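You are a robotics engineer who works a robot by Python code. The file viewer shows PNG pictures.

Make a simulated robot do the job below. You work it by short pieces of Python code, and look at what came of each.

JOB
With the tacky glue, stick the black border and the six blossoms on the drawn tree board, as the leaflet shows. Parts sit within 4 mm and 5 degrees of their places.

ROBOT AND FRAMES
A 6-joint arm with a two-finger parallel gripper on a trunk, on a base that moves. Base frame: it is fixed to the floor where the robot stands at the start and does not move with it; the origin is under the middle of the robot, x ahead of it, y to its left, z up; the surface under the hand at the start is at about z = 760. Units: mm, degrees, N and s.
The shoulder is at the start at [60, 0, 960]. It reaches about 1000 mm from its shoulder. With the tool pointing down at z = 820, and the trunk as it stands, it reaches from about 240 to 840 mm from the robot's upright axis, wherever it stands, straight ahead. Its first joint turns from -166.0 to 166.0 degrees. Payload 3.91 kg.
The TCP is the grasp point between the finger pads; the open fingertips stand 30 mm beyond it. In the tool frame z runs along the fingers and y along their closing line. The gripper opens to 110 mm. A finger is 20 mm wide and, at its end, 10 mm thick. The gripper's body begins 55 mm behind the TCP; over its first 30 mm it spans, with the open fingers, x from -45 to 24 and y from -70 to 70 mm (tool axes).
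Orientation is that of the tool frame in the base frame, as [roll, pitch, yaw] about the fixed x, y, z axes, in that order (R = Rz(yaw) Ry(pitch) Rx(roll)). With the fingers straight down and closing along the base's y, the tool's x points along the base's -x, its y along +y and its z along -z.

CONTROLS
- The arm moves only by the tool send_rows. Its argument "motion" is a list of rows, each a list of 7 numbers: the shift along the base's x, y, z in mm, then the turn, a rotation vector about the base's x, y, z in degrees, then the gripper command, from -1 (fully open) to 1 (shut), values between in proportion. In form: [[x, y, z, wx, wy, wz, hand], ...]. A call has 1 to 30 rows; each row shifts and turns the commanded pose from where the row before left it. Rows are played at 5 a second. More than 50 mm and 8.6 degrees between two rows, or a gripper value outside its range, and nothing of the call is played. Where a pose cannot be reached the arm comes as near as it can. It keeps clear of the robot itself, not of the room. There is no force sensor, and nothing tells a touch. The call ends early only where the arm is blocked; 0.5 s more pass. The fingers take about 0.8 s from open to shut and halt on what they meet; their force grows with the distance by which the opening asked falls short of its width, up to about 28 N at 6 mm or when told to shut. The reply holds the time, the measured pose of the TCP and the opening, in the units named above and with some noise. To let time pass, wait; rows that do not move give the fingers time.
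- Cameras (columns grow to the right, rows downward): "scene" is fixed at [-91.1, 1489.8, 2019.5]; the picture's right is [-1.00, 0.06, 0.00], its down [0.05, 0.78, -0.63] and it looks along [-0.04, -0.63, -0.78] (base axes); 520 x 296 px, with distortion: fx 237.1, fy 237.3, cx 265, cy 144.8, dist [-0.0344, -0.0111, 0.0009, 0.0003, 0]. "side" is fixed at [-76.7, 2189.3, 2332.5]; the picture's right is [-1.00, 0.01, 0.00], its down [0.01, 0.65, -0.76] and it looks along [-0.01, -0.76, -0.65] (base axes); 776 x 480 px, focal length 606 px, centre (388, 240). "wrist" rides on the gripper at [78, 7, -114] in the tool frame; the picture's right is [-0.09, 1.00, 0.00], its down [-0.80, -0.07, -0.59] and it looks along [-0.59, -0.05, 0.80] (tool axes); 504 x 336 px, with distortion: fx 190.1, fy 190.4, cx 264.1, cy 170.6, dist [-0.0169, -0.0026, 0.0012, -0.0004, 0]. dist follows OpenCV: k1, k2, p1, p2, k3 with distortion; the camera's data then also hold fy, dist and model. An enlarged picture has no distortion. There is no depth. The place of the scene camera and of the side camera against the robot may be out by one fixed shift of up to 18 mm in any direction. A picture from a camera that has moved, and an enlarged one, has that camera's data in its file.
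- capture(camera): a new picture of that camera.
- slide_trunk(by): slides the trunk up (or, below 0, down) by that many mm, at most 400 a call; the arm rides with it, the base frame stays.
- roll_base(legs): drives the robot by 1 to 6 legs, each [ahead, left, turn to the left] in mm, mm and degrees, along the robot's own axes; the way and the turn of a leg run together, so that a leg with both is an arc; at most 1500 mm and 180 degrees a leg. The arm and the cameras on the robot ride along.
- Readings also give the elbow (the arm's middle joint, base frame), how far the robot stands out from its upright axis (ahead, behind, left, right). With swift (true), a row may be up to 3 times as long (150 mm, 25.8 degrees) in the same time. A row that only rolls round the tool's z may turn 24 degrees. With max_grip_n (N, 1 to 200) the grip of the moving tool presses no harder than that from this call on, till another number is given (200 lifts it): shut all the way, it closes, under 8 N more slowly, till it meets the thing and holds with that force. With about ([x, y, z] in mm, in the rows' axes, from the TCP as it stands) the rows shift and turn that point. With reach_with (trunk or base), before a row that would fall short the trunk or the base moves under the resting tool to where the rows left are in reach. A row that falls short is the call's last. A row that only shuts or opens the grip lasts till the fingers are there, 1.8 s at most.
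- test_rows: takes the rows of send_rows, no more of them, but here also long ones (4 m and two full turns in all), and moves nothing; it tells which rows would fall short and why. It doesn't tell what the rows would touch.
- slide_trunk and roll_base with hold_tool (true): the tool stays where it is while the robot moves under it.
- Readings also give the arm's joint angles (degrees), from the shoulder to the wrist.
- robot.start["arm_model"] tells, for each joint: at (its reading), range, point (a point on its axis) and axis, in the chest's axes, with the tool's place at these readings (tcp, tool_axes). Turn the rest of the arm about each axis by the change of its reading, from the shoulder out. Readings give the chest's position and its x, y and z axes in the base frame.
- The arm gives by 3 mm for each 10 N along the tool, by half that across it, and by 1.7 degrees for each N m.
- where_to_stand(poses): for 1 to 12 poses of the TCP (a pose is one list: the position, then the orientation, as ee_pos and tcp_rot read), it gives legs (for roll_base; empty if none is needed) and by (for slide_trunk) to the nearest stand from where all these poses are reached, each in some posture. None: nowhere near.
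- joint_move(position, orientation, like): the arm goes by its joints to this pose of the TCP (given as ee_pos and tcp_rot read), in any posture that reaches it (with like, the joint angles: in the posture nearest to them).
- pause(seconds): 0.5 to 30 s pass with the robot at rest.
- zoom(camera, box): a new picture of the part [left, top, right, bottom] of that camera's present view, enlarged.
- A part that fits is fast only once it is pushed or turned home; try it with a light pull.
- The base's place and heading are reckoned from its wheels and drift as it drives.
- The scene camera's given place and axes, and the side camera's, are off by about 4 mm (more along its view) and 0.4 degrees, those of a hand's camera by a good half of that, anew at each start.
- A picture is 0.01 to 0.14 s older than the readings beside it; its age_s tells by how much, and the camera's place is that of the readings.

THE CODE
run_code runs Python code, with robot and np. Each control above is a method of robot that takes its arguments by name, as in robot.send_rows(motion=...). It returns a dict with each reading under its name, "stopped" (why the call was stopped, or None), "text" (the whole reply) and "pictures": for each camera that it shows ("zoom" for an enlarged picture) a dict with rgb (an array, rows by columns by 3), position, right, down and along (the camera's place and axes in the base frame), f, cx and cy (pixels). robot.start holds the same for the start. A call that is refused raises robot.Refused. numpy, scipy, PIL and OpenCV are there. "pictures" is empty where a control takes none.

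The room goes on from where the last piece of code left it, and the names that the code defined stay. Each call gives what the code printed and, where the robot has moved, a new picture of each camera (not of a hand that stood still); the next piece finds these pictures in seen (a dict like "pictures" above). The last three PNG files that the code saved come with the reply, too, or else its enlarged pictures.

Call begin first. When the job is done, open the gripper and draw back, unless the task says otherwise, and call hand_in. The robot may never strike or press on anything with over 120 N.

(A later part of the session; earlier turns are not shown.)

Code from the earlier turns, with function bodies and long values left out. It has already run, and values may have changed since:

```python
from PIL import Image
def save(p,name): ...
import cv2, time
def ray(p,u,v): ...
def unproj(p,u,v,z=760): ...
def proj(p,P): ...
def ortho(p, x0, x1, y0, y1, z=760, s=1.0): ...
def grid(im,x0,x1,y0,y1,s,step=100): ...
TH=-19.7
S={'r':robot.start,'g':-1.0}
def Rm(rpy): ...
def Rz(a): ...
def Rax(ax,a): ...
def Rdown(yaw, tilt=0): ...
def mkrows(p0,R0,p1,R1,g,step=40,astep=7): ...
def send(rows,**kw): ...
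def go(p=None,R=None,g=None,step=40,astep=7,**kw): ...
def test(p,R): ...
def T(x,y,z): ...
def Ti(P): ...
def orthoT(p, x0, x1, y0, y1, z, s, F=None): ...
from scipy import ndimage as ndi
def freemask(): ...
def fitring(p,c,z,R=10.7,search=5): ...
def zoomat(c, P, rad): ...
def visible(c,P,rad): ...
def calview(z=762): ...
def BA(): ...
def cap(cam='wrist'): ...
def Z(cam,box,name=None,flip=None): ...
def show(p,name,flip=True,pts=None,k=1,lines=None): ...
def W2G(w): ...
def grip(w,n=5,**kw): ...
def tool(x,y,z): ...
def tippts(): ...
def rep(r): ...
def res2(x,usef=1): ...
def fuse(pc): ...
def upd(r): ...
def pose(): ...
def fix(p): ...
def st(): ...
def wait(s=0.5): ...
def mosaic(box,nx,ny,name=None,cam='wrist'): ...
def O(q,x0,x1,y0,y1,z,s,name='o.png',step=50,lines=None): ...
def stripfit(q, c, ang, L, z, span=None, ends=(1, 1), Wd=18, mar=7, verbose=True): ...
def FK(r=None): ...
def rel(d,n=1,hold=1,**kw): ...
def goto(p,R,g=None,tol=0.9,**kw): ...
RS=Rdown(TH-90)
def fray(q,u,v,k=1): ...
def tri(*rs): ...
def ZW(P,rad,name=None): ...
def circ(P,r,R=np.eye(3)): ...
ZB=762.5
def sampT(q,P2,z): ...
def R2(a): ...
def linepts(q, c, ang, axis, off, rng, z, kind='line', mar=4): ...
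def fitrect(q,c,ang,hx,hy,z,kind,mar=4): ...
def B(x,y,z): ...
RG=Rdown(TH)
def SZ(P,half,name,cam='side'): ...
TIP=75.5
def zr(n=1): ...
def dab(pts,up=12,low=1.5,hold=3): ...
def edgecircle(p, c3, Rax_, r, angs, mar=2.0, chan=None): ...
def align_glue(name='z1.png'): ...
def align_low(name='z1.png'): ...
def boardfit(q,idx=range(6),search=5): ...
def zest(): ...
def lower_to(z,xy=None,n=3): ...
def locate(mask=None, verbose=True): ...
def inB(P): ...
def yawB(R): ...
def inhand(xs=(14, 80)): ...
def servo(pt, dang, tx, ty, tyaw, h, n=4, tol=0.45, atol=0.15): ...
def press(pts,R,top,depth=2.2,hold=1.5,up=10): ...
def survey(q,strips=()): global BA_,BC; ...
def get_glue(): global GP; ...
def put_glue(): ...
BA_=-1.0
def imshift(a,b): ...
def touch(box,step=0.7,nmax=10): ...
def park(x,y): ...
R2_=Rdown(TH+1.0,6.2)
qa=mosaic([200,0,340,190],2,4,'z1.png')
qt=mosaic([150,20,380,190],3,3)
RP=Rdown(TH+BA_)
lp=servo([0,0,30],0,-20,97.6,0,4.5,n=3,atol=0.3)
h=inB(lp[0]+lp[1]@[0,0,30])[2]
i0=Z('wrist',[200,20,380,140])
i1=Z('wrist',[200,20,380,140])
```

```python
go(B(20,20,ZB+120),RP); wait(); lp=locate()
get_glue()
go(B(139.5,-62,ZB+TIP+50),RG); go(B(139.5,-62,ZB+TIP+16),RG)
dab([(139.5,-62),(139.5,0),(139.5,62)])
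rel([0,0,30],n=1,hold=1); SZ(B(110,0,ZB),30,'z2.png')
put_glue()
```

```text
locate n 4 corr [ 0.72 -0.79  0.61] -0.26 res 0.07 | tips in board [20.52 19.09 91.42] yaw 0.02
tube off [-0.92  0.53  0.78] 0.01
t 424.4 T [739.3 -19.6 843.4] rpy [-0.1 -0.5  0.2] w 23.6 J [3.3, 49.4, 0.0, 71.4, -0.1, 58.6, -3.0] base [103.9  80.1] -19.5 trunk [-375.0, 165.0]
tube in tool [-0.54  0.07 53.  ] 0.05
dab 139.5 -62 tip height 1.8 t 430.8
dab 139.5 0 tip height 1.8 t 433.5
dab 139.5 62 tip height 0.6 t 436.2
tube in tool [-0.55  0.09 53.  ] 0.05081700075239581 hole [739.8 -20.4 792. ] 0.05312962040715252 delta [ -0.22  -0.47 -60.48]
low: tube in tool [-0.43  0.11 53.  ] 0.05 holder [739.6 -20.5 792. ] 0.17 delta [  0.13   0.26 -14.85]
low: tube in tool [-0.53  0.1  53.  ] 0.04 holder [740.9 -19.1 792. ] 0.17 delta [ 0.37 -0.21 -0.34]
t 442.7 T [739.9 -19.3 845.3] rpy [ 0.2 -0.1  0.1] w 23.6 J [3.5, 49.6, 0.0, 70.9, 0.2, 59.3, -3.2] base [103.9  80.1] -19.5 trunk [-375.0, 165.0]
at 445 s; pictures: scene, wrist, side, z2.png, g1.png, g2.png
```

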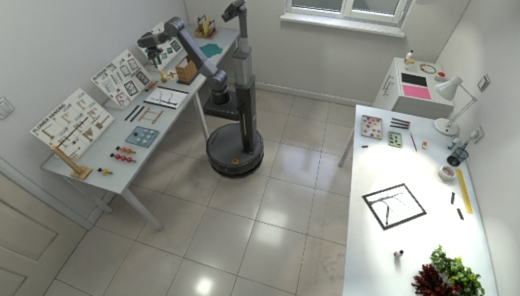

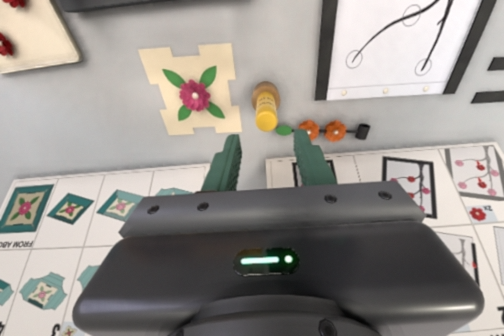

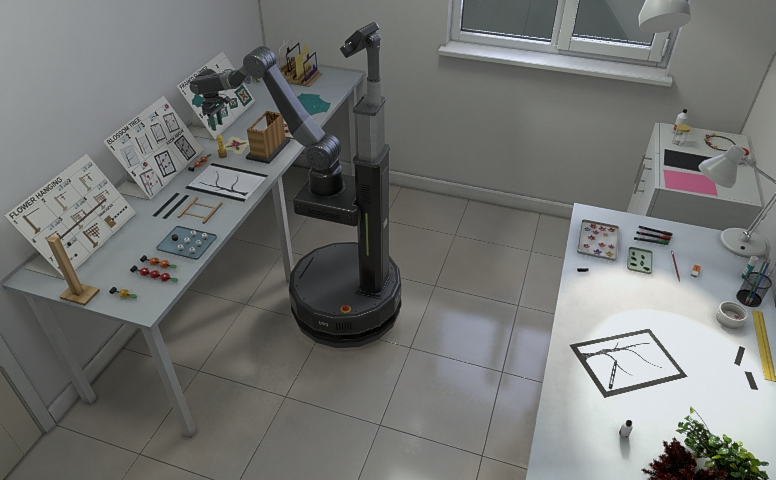

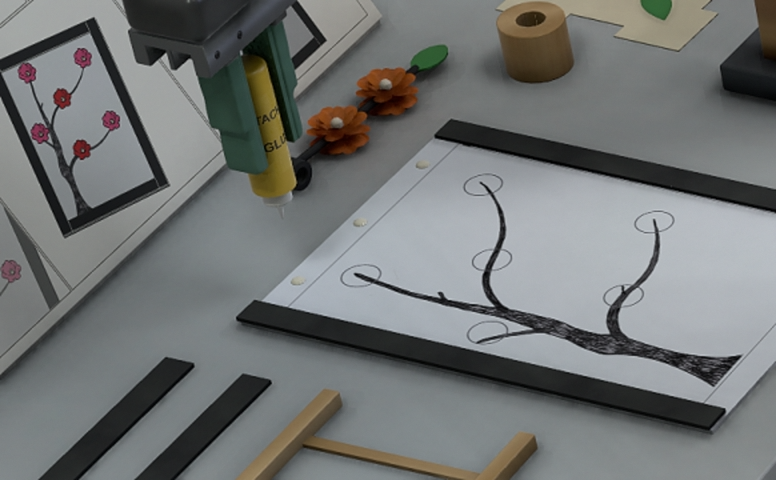

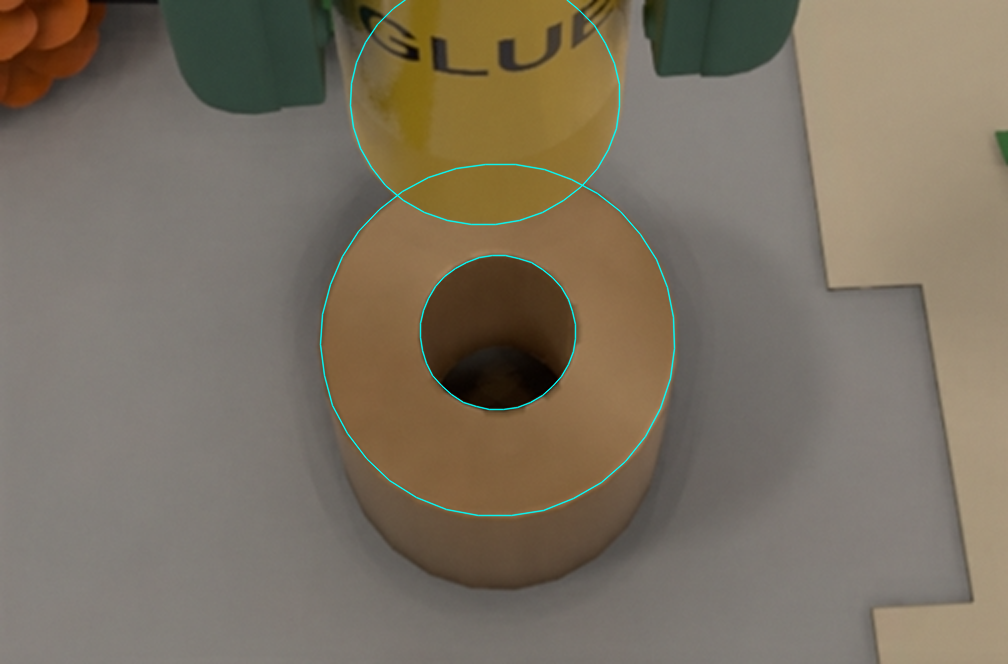

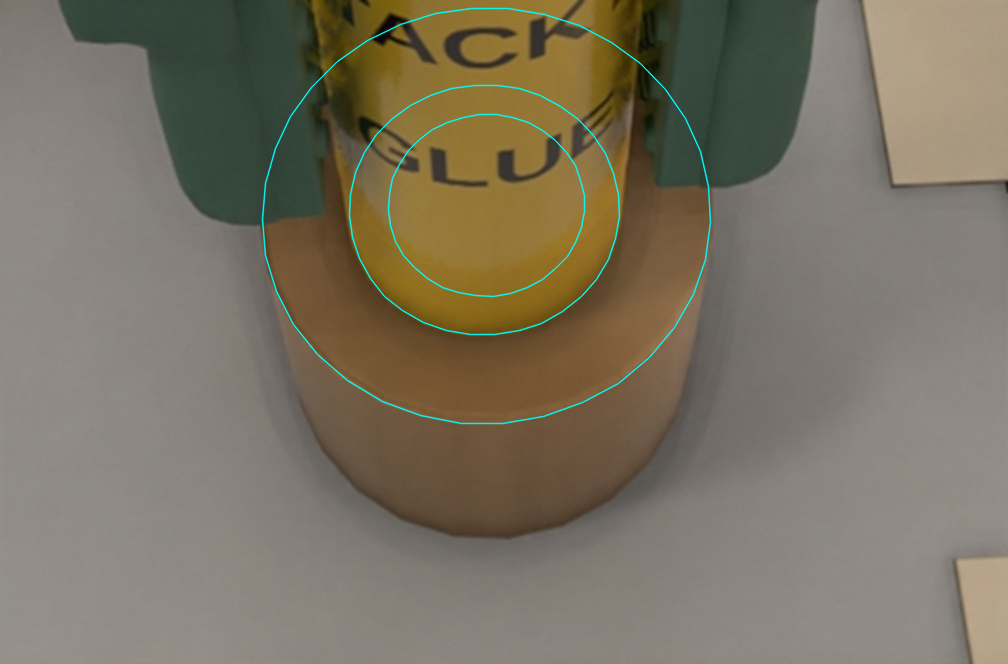

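```python
def inhand_end(ft):
    p=Z('wrist',[215,0,299,56]); p0,R0=p['tcp']; a=np.arange(78,96,0.05); b=np.arange(-5,5.1,1); Bq,A=np.meshgrid(b,a)
    P=p0+np.stack([A,Bq+ft[0]+ft[1]*A,0*A+28],-1)@R0.T; uv=proj(p,P).astype(np.float32); pr=cv2.remap(p['rgb'],uv[...,0],uv[...,1],cv2.INTER_LINEAR).astype(np.float32).mean((1,2))
    pr=ndi.gaussian_filter1d(pr,3); g=np.gradient(pr); g[uv[:,5,1]<3]=0; e=a[g.argmax()]; print('end at',round(e,2)); return e
def pick_short(c,a):
    R=Rdown(TH+a)
    go(T(*c,880),R,g=W2G(28),step=45,astep=8); go(T(*c,815),R,step=30); goto(T(*c,797),R,step=15)
    lower_to(789.4,T(*c,0)); grip(0,3,max_grip_n=15); st()
    rel([0,0,12],n=2,hold=0); rel([0,0,28],n=1); assert 16<S['r']['width']<19
    ih=inhand(xs=(16,76)); e=inhand_end(ih); off=e-86.6
    return [off,ih[0]+ih[1]*off,30],-np.degrees(ih[1])
pt,da=pick_short((769.6,393.8),-89.9)
RQ=Rdown(TH+BA_-90)
go(B(139.5,0.4,ZB+65),RQ,step=35); go(B(139.5,0.4,ZB+40),RQ,step=20); wait(); st(); locate()
lp=servo(pt,da,139.5,0.4,-90,5.5,n=5,tol=0.4)
p=Z('wrist',[200,0,320,80]); show(p,'z1.png',k=2)
SZ(B(139.5,0,ZB),24,'z2.png')
```

```text
t 454.5 T [769.1 395.1 791.1] rpy [ -0.1   0.1 -89.8] w 17.3 J [-32.7, 65.4, 0.0, 47.7, 0.2, 66.8, 122.9] base [103.9  80.1] -19.5 trunk [-375.0, 165.0]
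in hand: y0 0.19 angle -0.09 width [17.89 17.99] 30
end at 85.75
t 459.3 T [747.1 159.7 800.6] rpy [ -0.1   0.1 -90.8] w 17.3 J [-14.1, 54.0, 0.0, 70.5, 0.2, 55.4, 105.2] base [103.9  80.1] -19.5 trunk [-375.0, 165.0]
locate n 4 corr [ 0.13 -0.42  0.88] -0.26 res 0.14 | tips in board [138.52  -0.85   8.98] yaw -90.06
  servo: part at [138.71  -1.7    8.98] yaw err -0.03 t 459.3
  servo: part at [139.56   0.23   5.43] yaw err -0.03 t 459.9
at 460 s; pictures: scene, wrist, side, z1.png, z2.png
```

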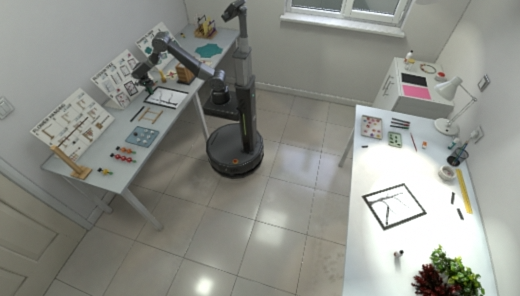

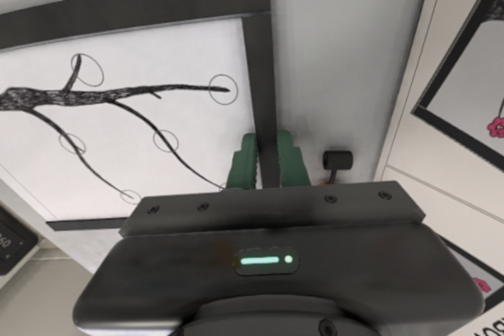

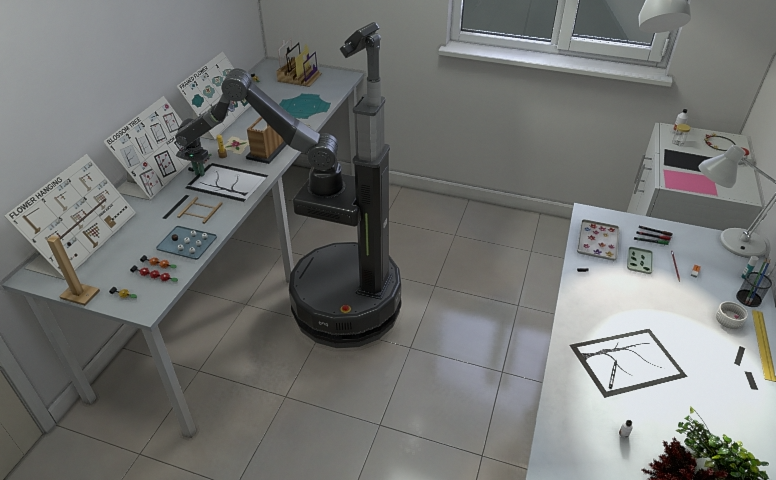

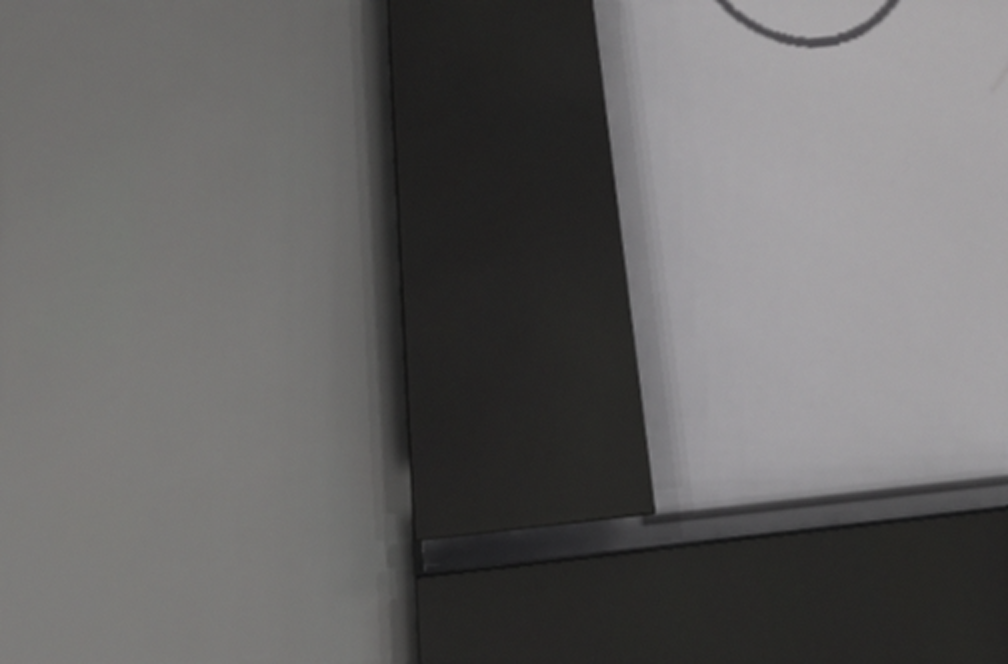

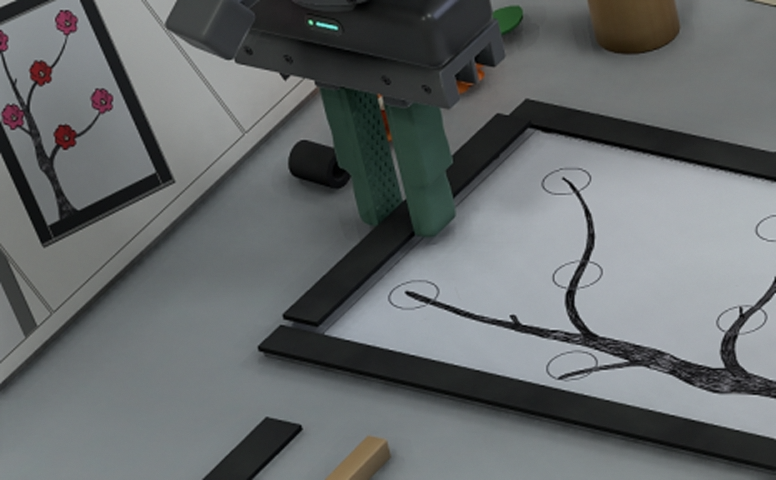

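```python
h=inB(lp[0]+lp[1]@pt)[2]
rel([0,0,-(h+0.6)],n=4,hold=2); locate(); wait(1.5)
p=Z('wrist',[200,0,320,80]); show(p,'z1.png',k=2)
rel([0,0,1.8],hold=1); locate()
grip(25,3); rel([0,0,12],n=2)
grip(0,2)
press([(139.5,0),(139.5,-58),(139.5,58)],RQ,2.4)
rel([0,0,40],n=2); SZ(B(139.5,0,ZB),24,'z2.png')
```

```text
locate n 4 corr [-0.95 -0.65  0.02] -0.26 res 0.14 | tips in board [139.18   1.24   0.79] yaw -90.05
locate n 4 corr [-0.83 -0.68  0.07] -0.27 res 0.15 | tips in board [139.17   1.27   0.85] yaw -90.06
press 139.5 0 tips at 3.1 t 471.2
press 139.5 -58 tips at 2.6 t 475.7
press 139.5 58 tips at 2.7 t 480.1
at 481 s; pictures: scene, wrist, side, z1.png, z2.png
```

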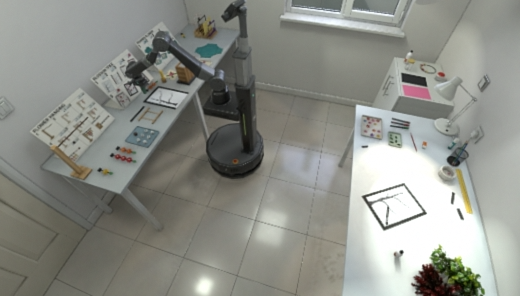

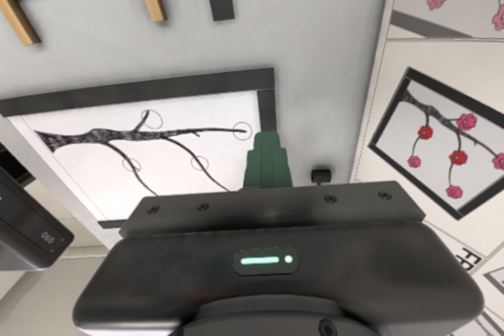

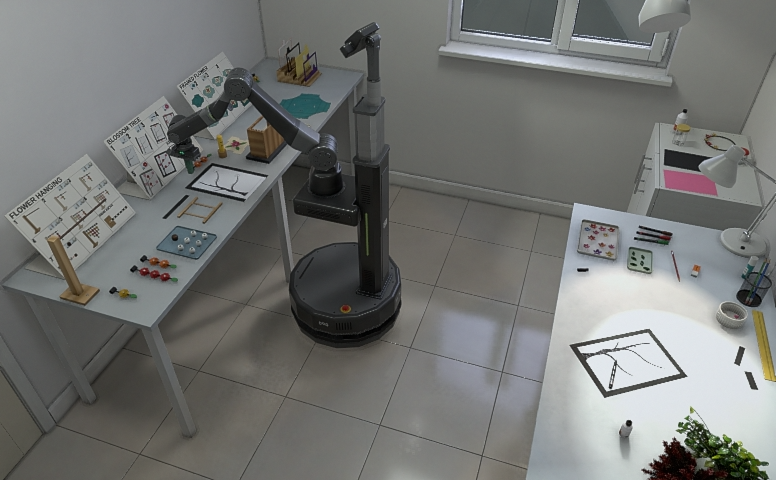

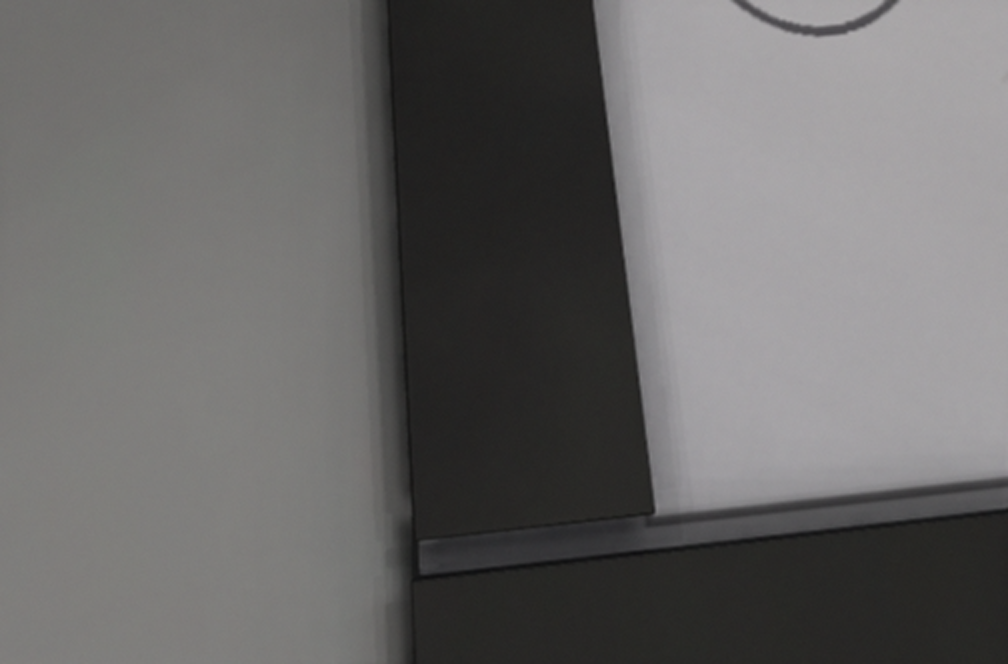

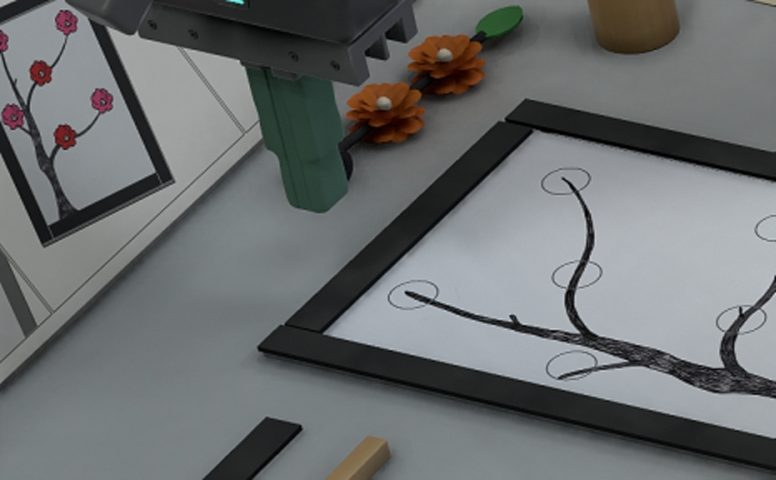

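```python
BC=np.array([608.7,163.2]); BA_=-0.76; GL=np.array([740.0,-20.0])
go(B(100,0,930),None); get_glue()
go(B(0,-20,ZB+TIP+90),RG); go(B(-139.5,-62,ZB+TIP+16),RG)
dab([(-139.5,-62),(-139.5,0),(-139.5,62)])
rel([0,0,30],n=1,hold=1); go(B(-40,40,920),RG); SZ(B(-110,0,ZB),30,'z2.png')
put_glue()
```

```text
tube off [-0.09 -0.37  0.9 ] 0.04
t 493.1 T [739.2 -19.7 845.3] rpy [-0.1  0.4  0.1] w 23.9 J [3.3, 49.7, 0.0, 70.6, -0.1, 60.0, -2.9] base [103.9  80.1] -19.5 trunk [-375.0, 165.0]
tube in tool [-0.68  0.13 53.  ] 0.01
dab -139.5 -62 tip height 2.8 t 501.2
dab -139.5 0 tip height 1.4 t 503.9
dab -139.5 62 tip height 2.1 t 507.1
tube in tool [-0.76  0.12 53.  ] 0.039920448698891775 hole [741.  -20.5 792. ] 0.0556466982831294 delta [  0.25  -0.54 -58.07]
low: tube in tool [-0.61  0.12 53.  ] 0.04 holder [740.6 -21.6 792. ] 0.18 delta [ -0.18  -0.53 -16.75]
low: tube in tool [-0.67  0.13 53.  ] 0.04 holder [740.9 -21.1 792. ] 0.12 delta [-1.1  -0.43  0.92]
t 515.4 T [741.3 -21.  844.1] rpy [0.1 0.1 0.1] w 23.9 J [3.4, 49.7, 0.0, 70.7, 0.1, 59.6, -3.2] base [103.9  80.1] -19.5 trunk [-375.0, 165.0]
at 518 s; pictures: scene, wrist, side, z2.png, g1.png, g2.png
```

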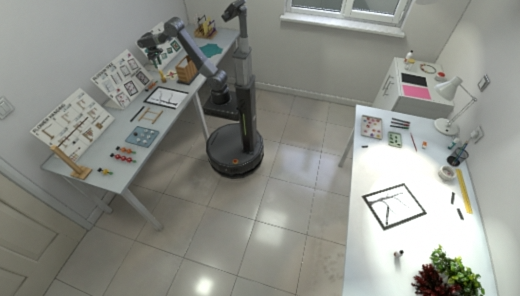

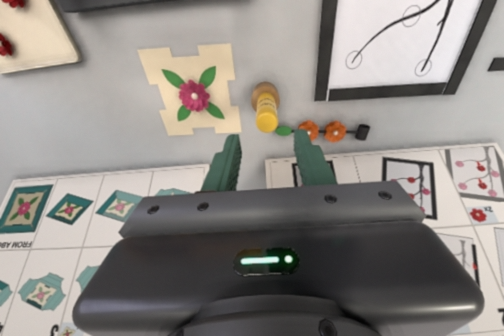

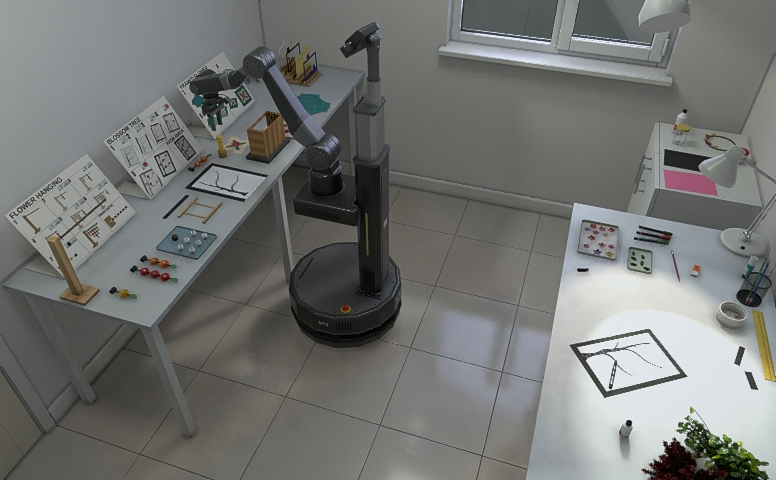

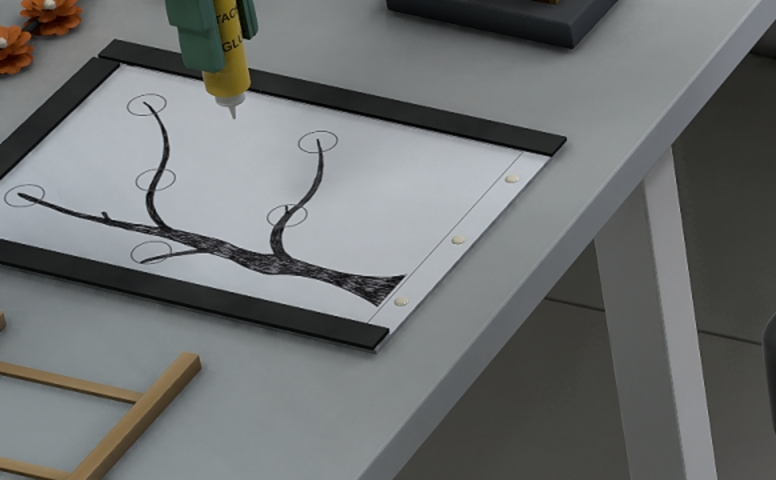

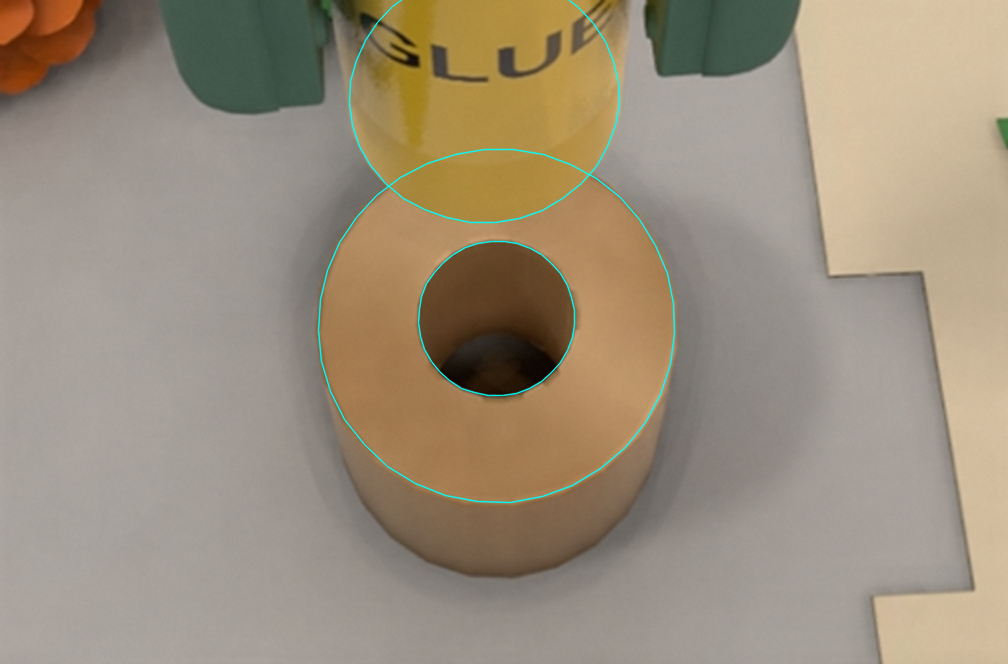

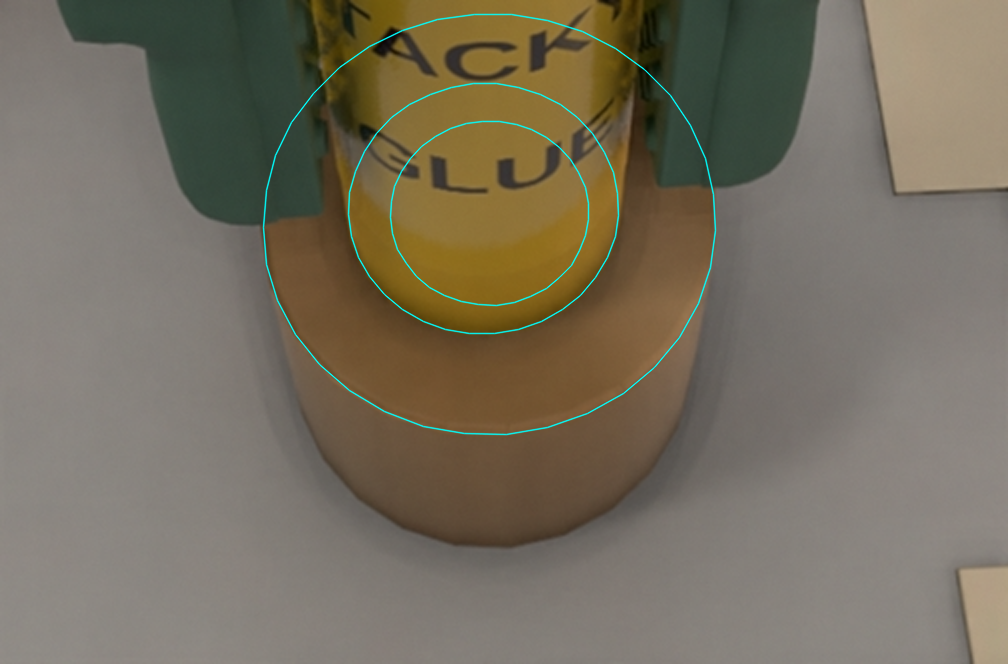

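```python
pt,da=pick_short((721.3,393.3),-90.0)
RQ=Rdown(TH+BA_-90)
go(B(-139.5,0.4,ZB+65),RQ,step=35); go(B(-139.5,0.4,ZB+40),RQ,step=20); wait(); st(); locate()
lp=servo(pt,da,-139.5,0.4,-90,5.5,n=5,tol=0.4)
p=Z('wrist',[200,0,320,80]); show(p,'z1.png',k=2)
SZ(B(-139.5,0,ZB),24,'z2.png')
```

```text
t 527.4 T [722.3 392.9 790.1] rpy [ -0.1   0.1 -90. ] w 17.2 J [-34.9, 60.4, 0.0, 58.8, 0.1, 60.7, 125.3] base [103.9  80.1] -19.5 trunk [-375.0, 165.0]
in hand: y0 0.19 angle -0.61 width [17.96 17.95] 30
end at 87.4
t 533.2 T [468.9 165.4 801.8] rpy [  0.2   0.4 -90.6] w 17.3 J [-27.6, 32.5, 0.0, 119.8, 0.3, 27.3, 118.3] base [103.9  80.1] -19.5 trunk [-375.0, 165.0]
locate n 3 corr [ 0.3  -0.55 -0.2 ] 0.05 res 0.07 | tips in board [-139.4     0.02    9.15] yaw -89.79
  servo: part at [-139.22    0.83    9.16] yaw err -0.82 t 533.2
too few circles 1
at 534 s; pictures: scene, wrist, side, z1.png, z2.png
```

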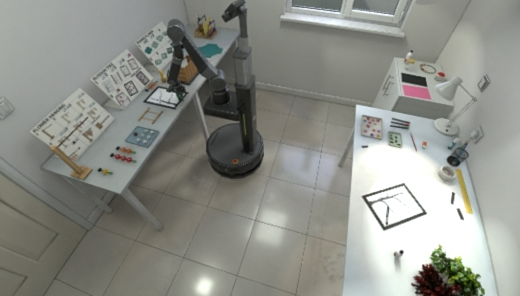

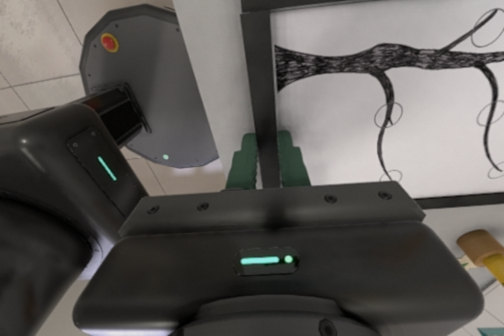

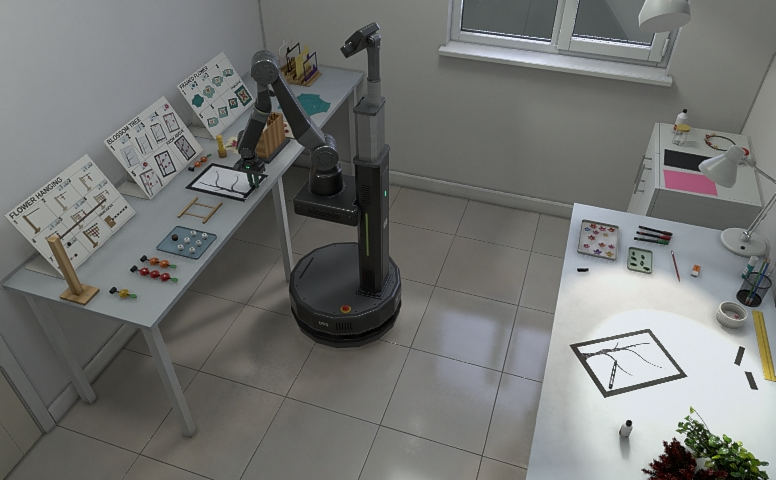

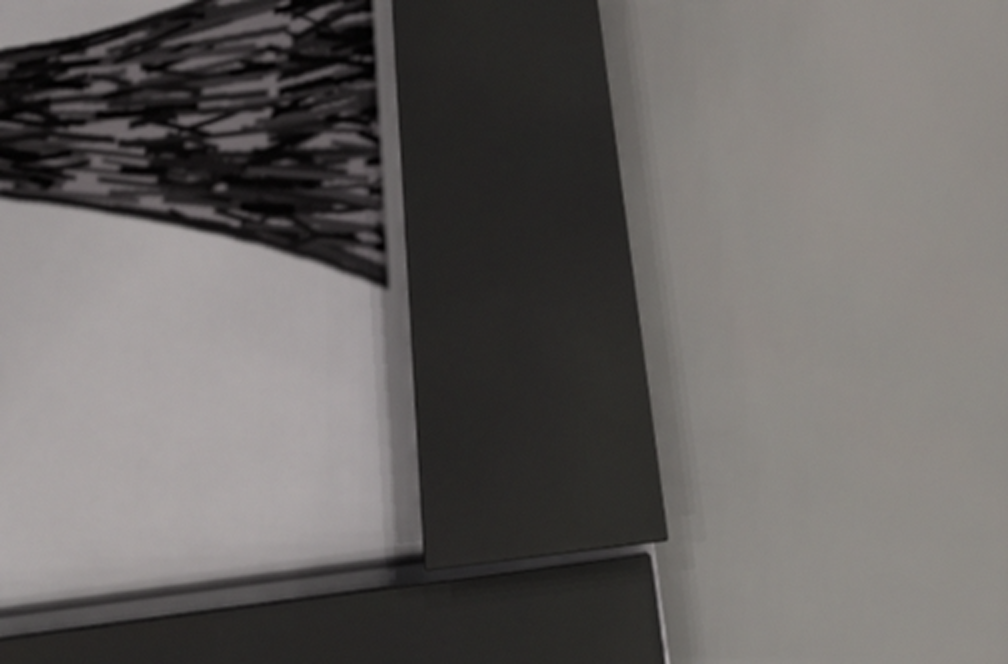

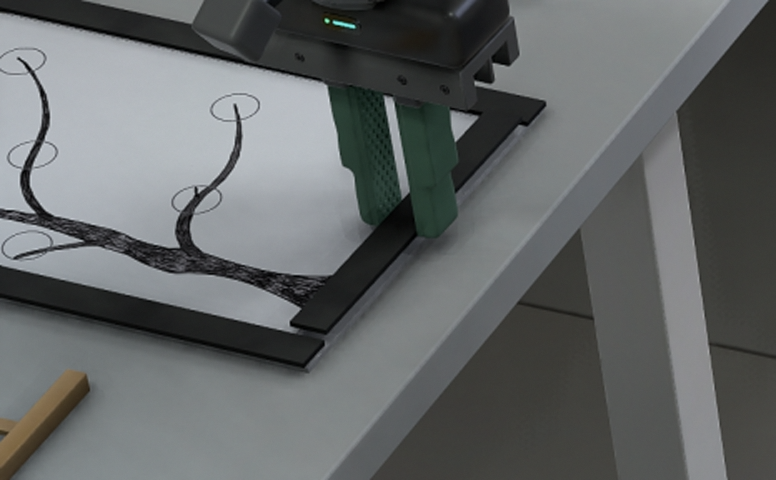

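```python
print('h',zest()-30-ZB)
rel(T(0,-0.6,-2),hold=2)
p=Z('wrist',[200,0,320,80]); show(p,'z1.png',k=2); h=zest()-30-ZB; print('h',h)
rel([0,0,-(h+0.6)],n=3,hold=2); print('h',zest()-30-ZB); wait(1.5)
p=Z('wrist',[200,0,320,80]); show(p,'z2.png',k=2)
rel([0,0,1.8],hold=1)
grip(25,3); rel([0,0,12],n=2)
grip(0,2)
press([(-139.5,0),(-139.5,-58),(-139.5,58)],RQ,2.4)
rel([0,0,60],n=2); SZ(B(-139.5,0,ZB),24,'z3.png')
```

```text
h 6.214015326260778
h 3.8513553113306216
h 0.32969079906752086
press -139.5 0 tips at 3.4 t 545.0
press -139.5 -58 tips at 3.1 t 549.3
press -139.5 58 tips at 2.7 t 553.9
at 555 s; pictures: scene, wrist, side, z1.png, z2.png, z3.png
```

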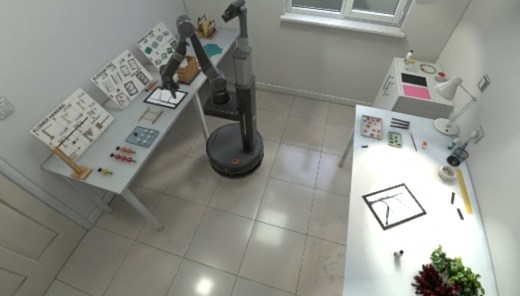

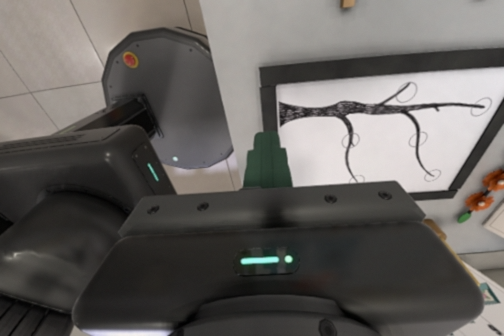

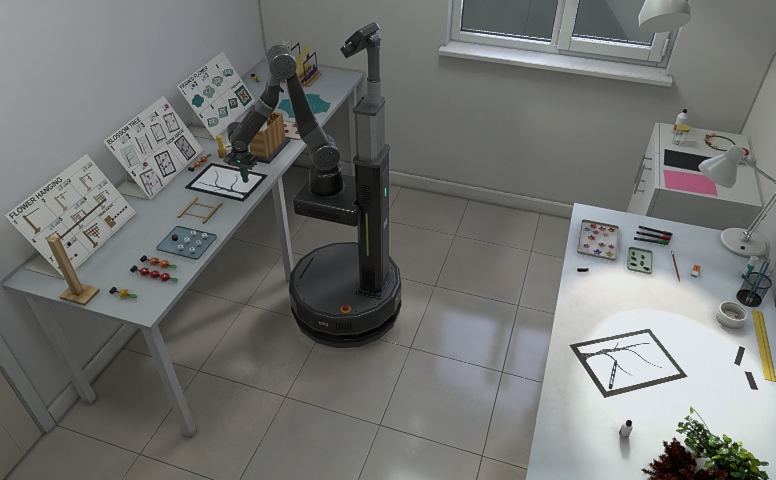

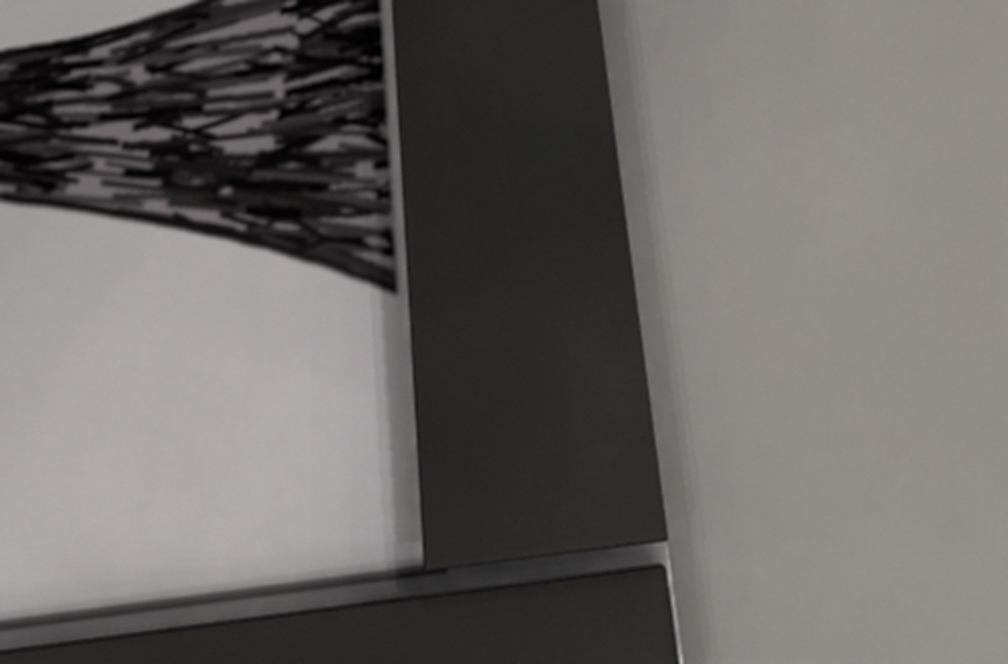

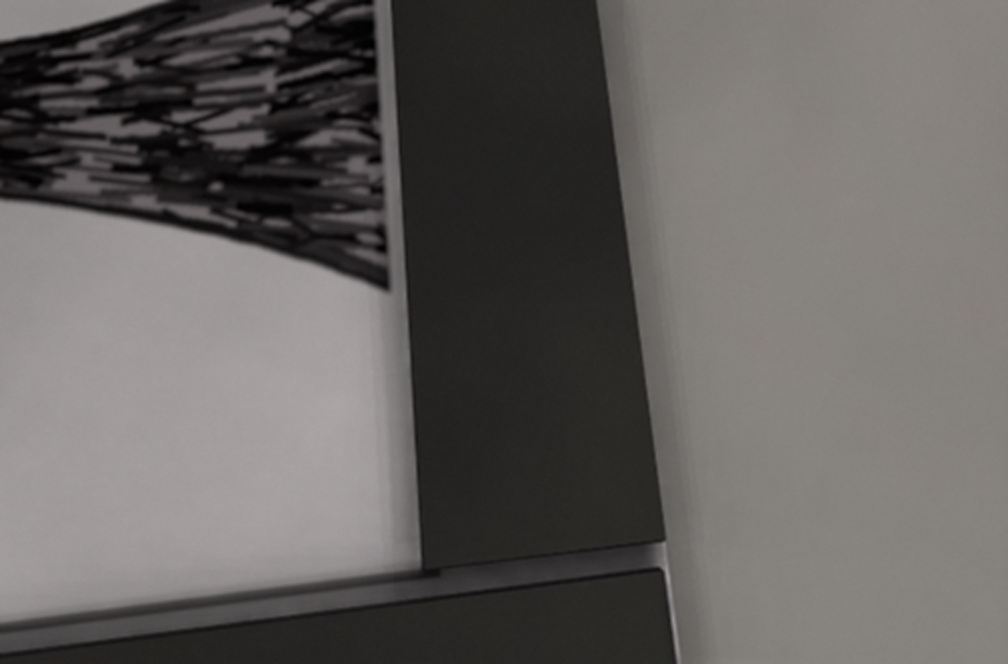

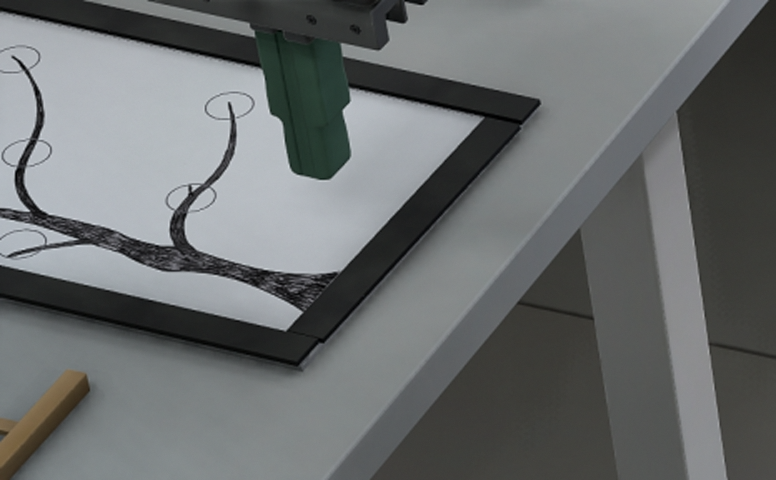

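```python
goto(T(565,165,1010),Rdown(TH),g=-1); st()
qb=mosaic([160,0,370,190],3,4,'z1.png')
x=survey(qb,[('right',(0,-96,0,297)),('left',(0,96,0,297)),('top',(139.5,0,90,173)),('bottom',(-139.5,0,90,173))])
go(T(540,-100,1060),Rdown(TH)); goto(T(560,-330,1000),Rdown(TH)); st()
qt=mosaic([180,10,350,160],3,3)
O(qt,430,700,-440,-200,766,4,step=20)
```

```text
t 559.6 T [ 563.9  164.6 1011.4] rpy [-0.  -0.3 -0.4] w 109.7 J [-21.4, 17.7, 0.0, 92.0, -0.1, 69.9, 22.2] base [103.9  80.1] -19.5 trunk [-375.0, 165.0]
board [611.952 161.626  -0.773   1.004] 6 res 0.16
strip c [609.7  64.2] ang -0.82 w 18.4 L 297.59999999999826 n 139 / 139
    right in board [ -0.9  -97.07] ang -0.04
strip c [614.5 259.9] ang -0.77 w 18.6 L 298.1999999999982 n 138 / 139
    left in board [ 1.2  97.91] ang 0.01
strip c [751.5 160.5] ang 89.22 w 19.6 L 173.40000000000043 n 77 / 77
    top in board [138.96   0.8 ] ang -0.01
strip c [471.4 165.5] ang 88.95 w 19.0 L 175.40000000000046 n 76 / 77
    bottom in board [-140.07    1.99] ang -0.28
t 565.6 T [ 559.2 -330.2  999.6] rpy [0.1 0.  0.2] w 109.7 J [39.3, 37.4, 0.0, 65.0, 0.1, 77.6, -39.2] base [103.9  80.1] -19.5 trunk [-375.0, 165.0]
at 566 s; pictures: scene, wrist, side, z1.png, o.png
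```

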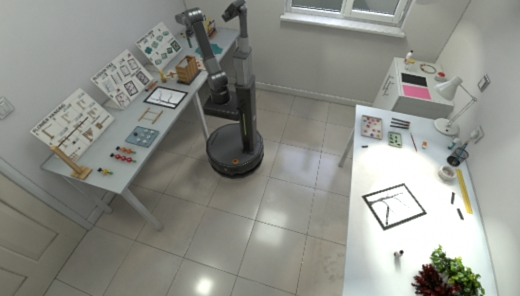

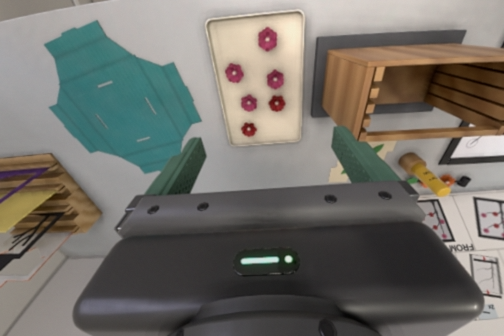

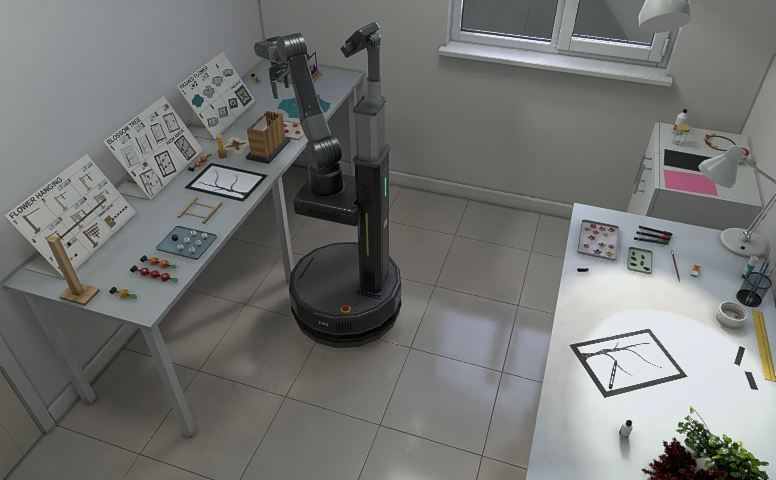

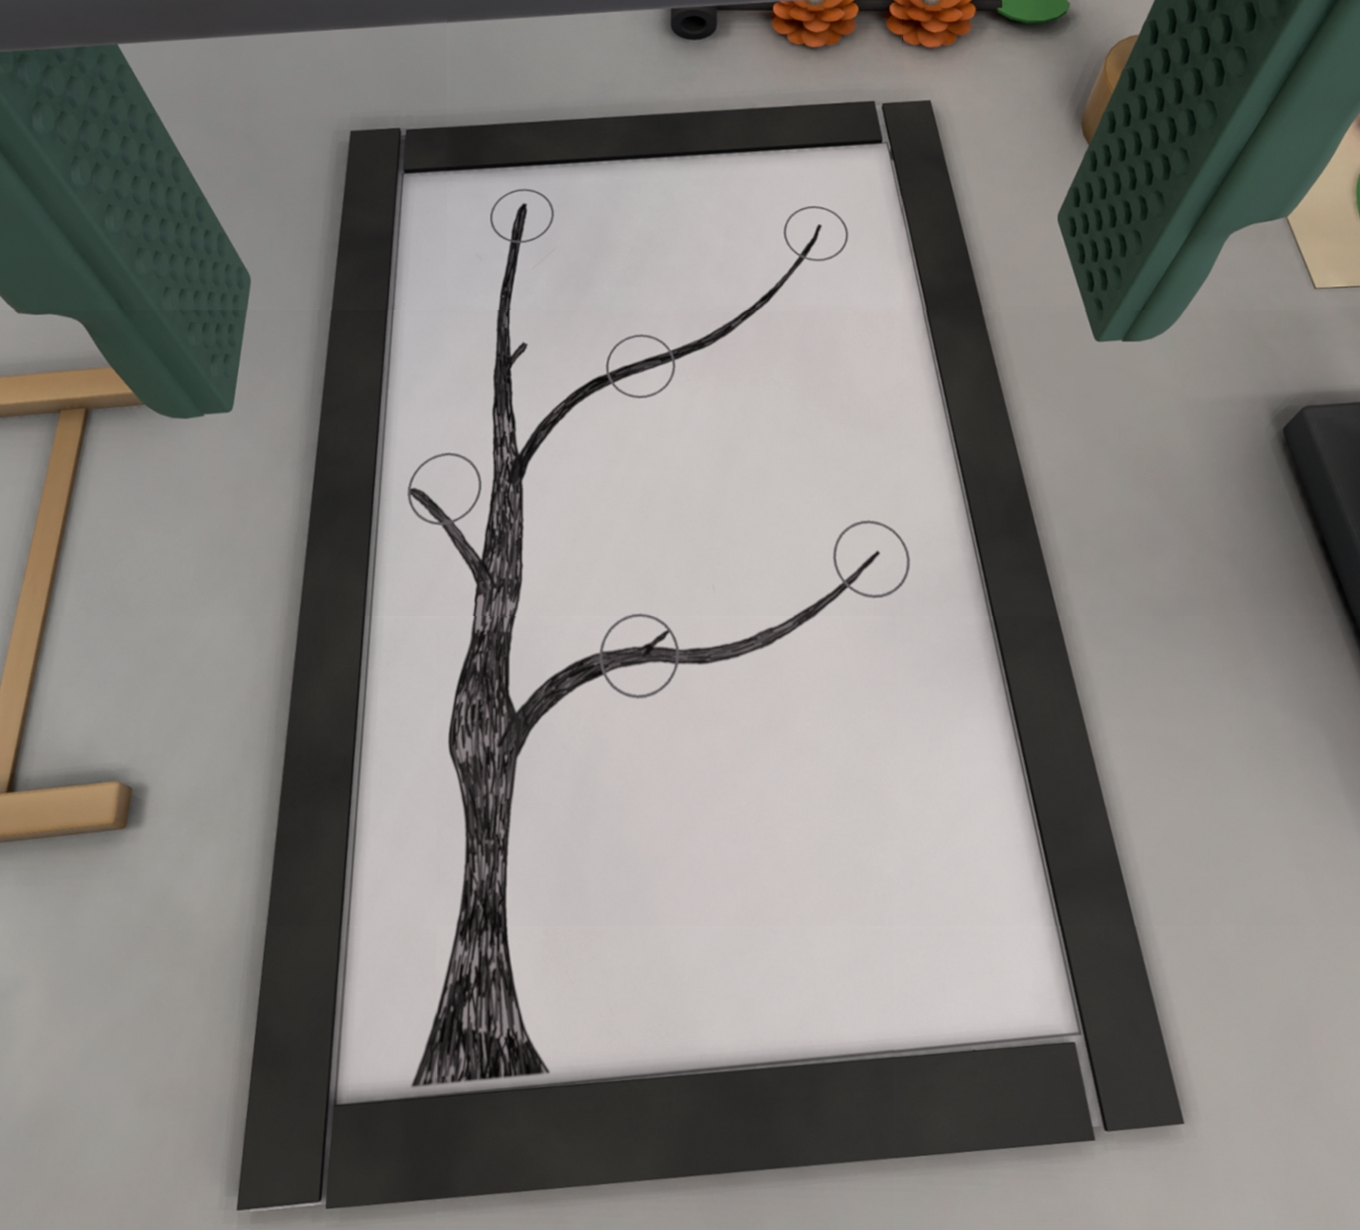

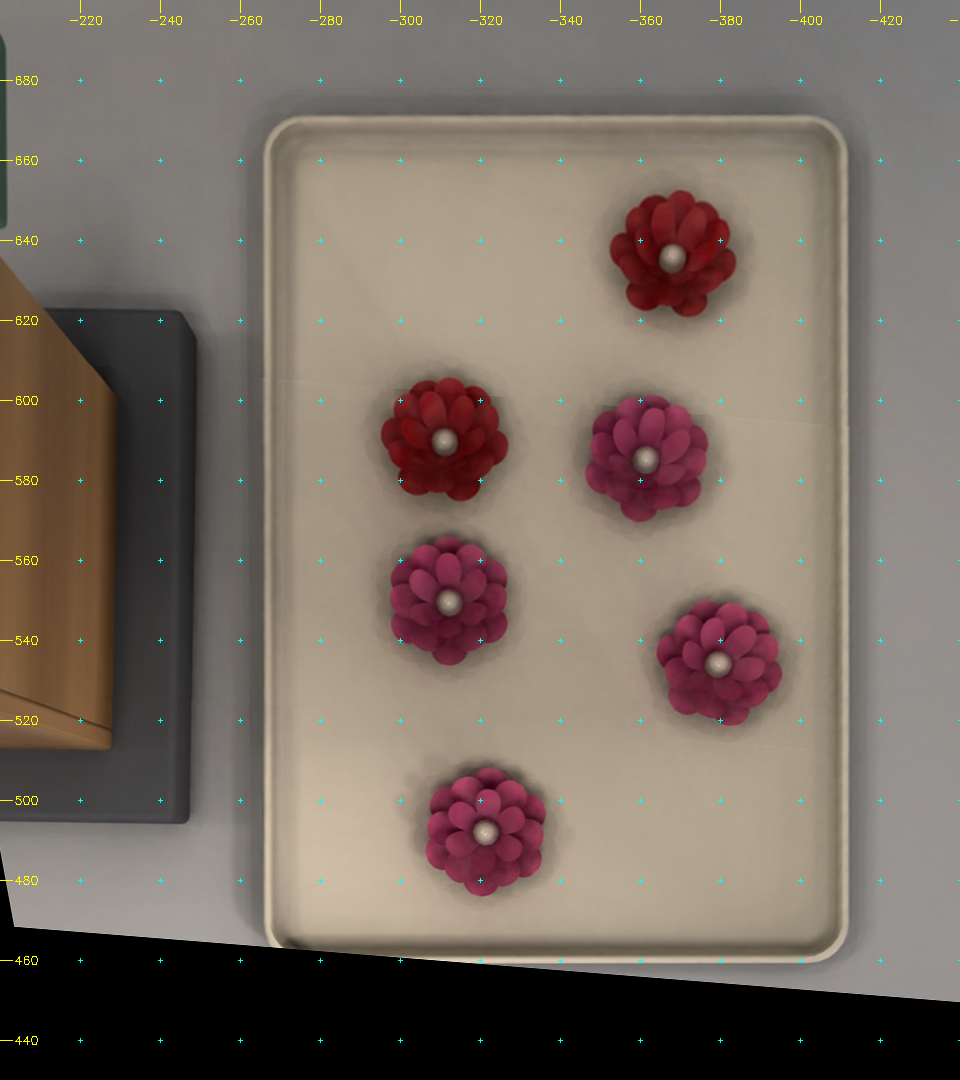

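```python
BC=np.array([611.3,162.0]); BA_=-0.77
FL={'P1':(492,-321.3),'P2':(549.5,-312.2),'P3':(585,-361.5),'P4':(534.2,-379.5),'R1':(590,-311),'R2':(635.6,-368)}
go(T(520,-370,920),Rdown(TH+20,10)); goto(T(470,-385,860),Rdown(TH+30,35)); st()
v1=mosaic([190,40,350,170],3,3,'z1.png')
SZ(T(520,-350,765),24,'z2.png')
```

```text
t 571.2 T [ 470.3 -383.8  859.6] rpy [  0.1 -35.1  29.9] w 109.7 J [63.4, 47.9, 0.0, 71.8, 38.3, 67.7, -110.3] base [103.9  80.1] -19.5 trunk [-375.0, 165.0]
at 571 s; pictures: scene, wrist, side, z1.png, z2.png
```

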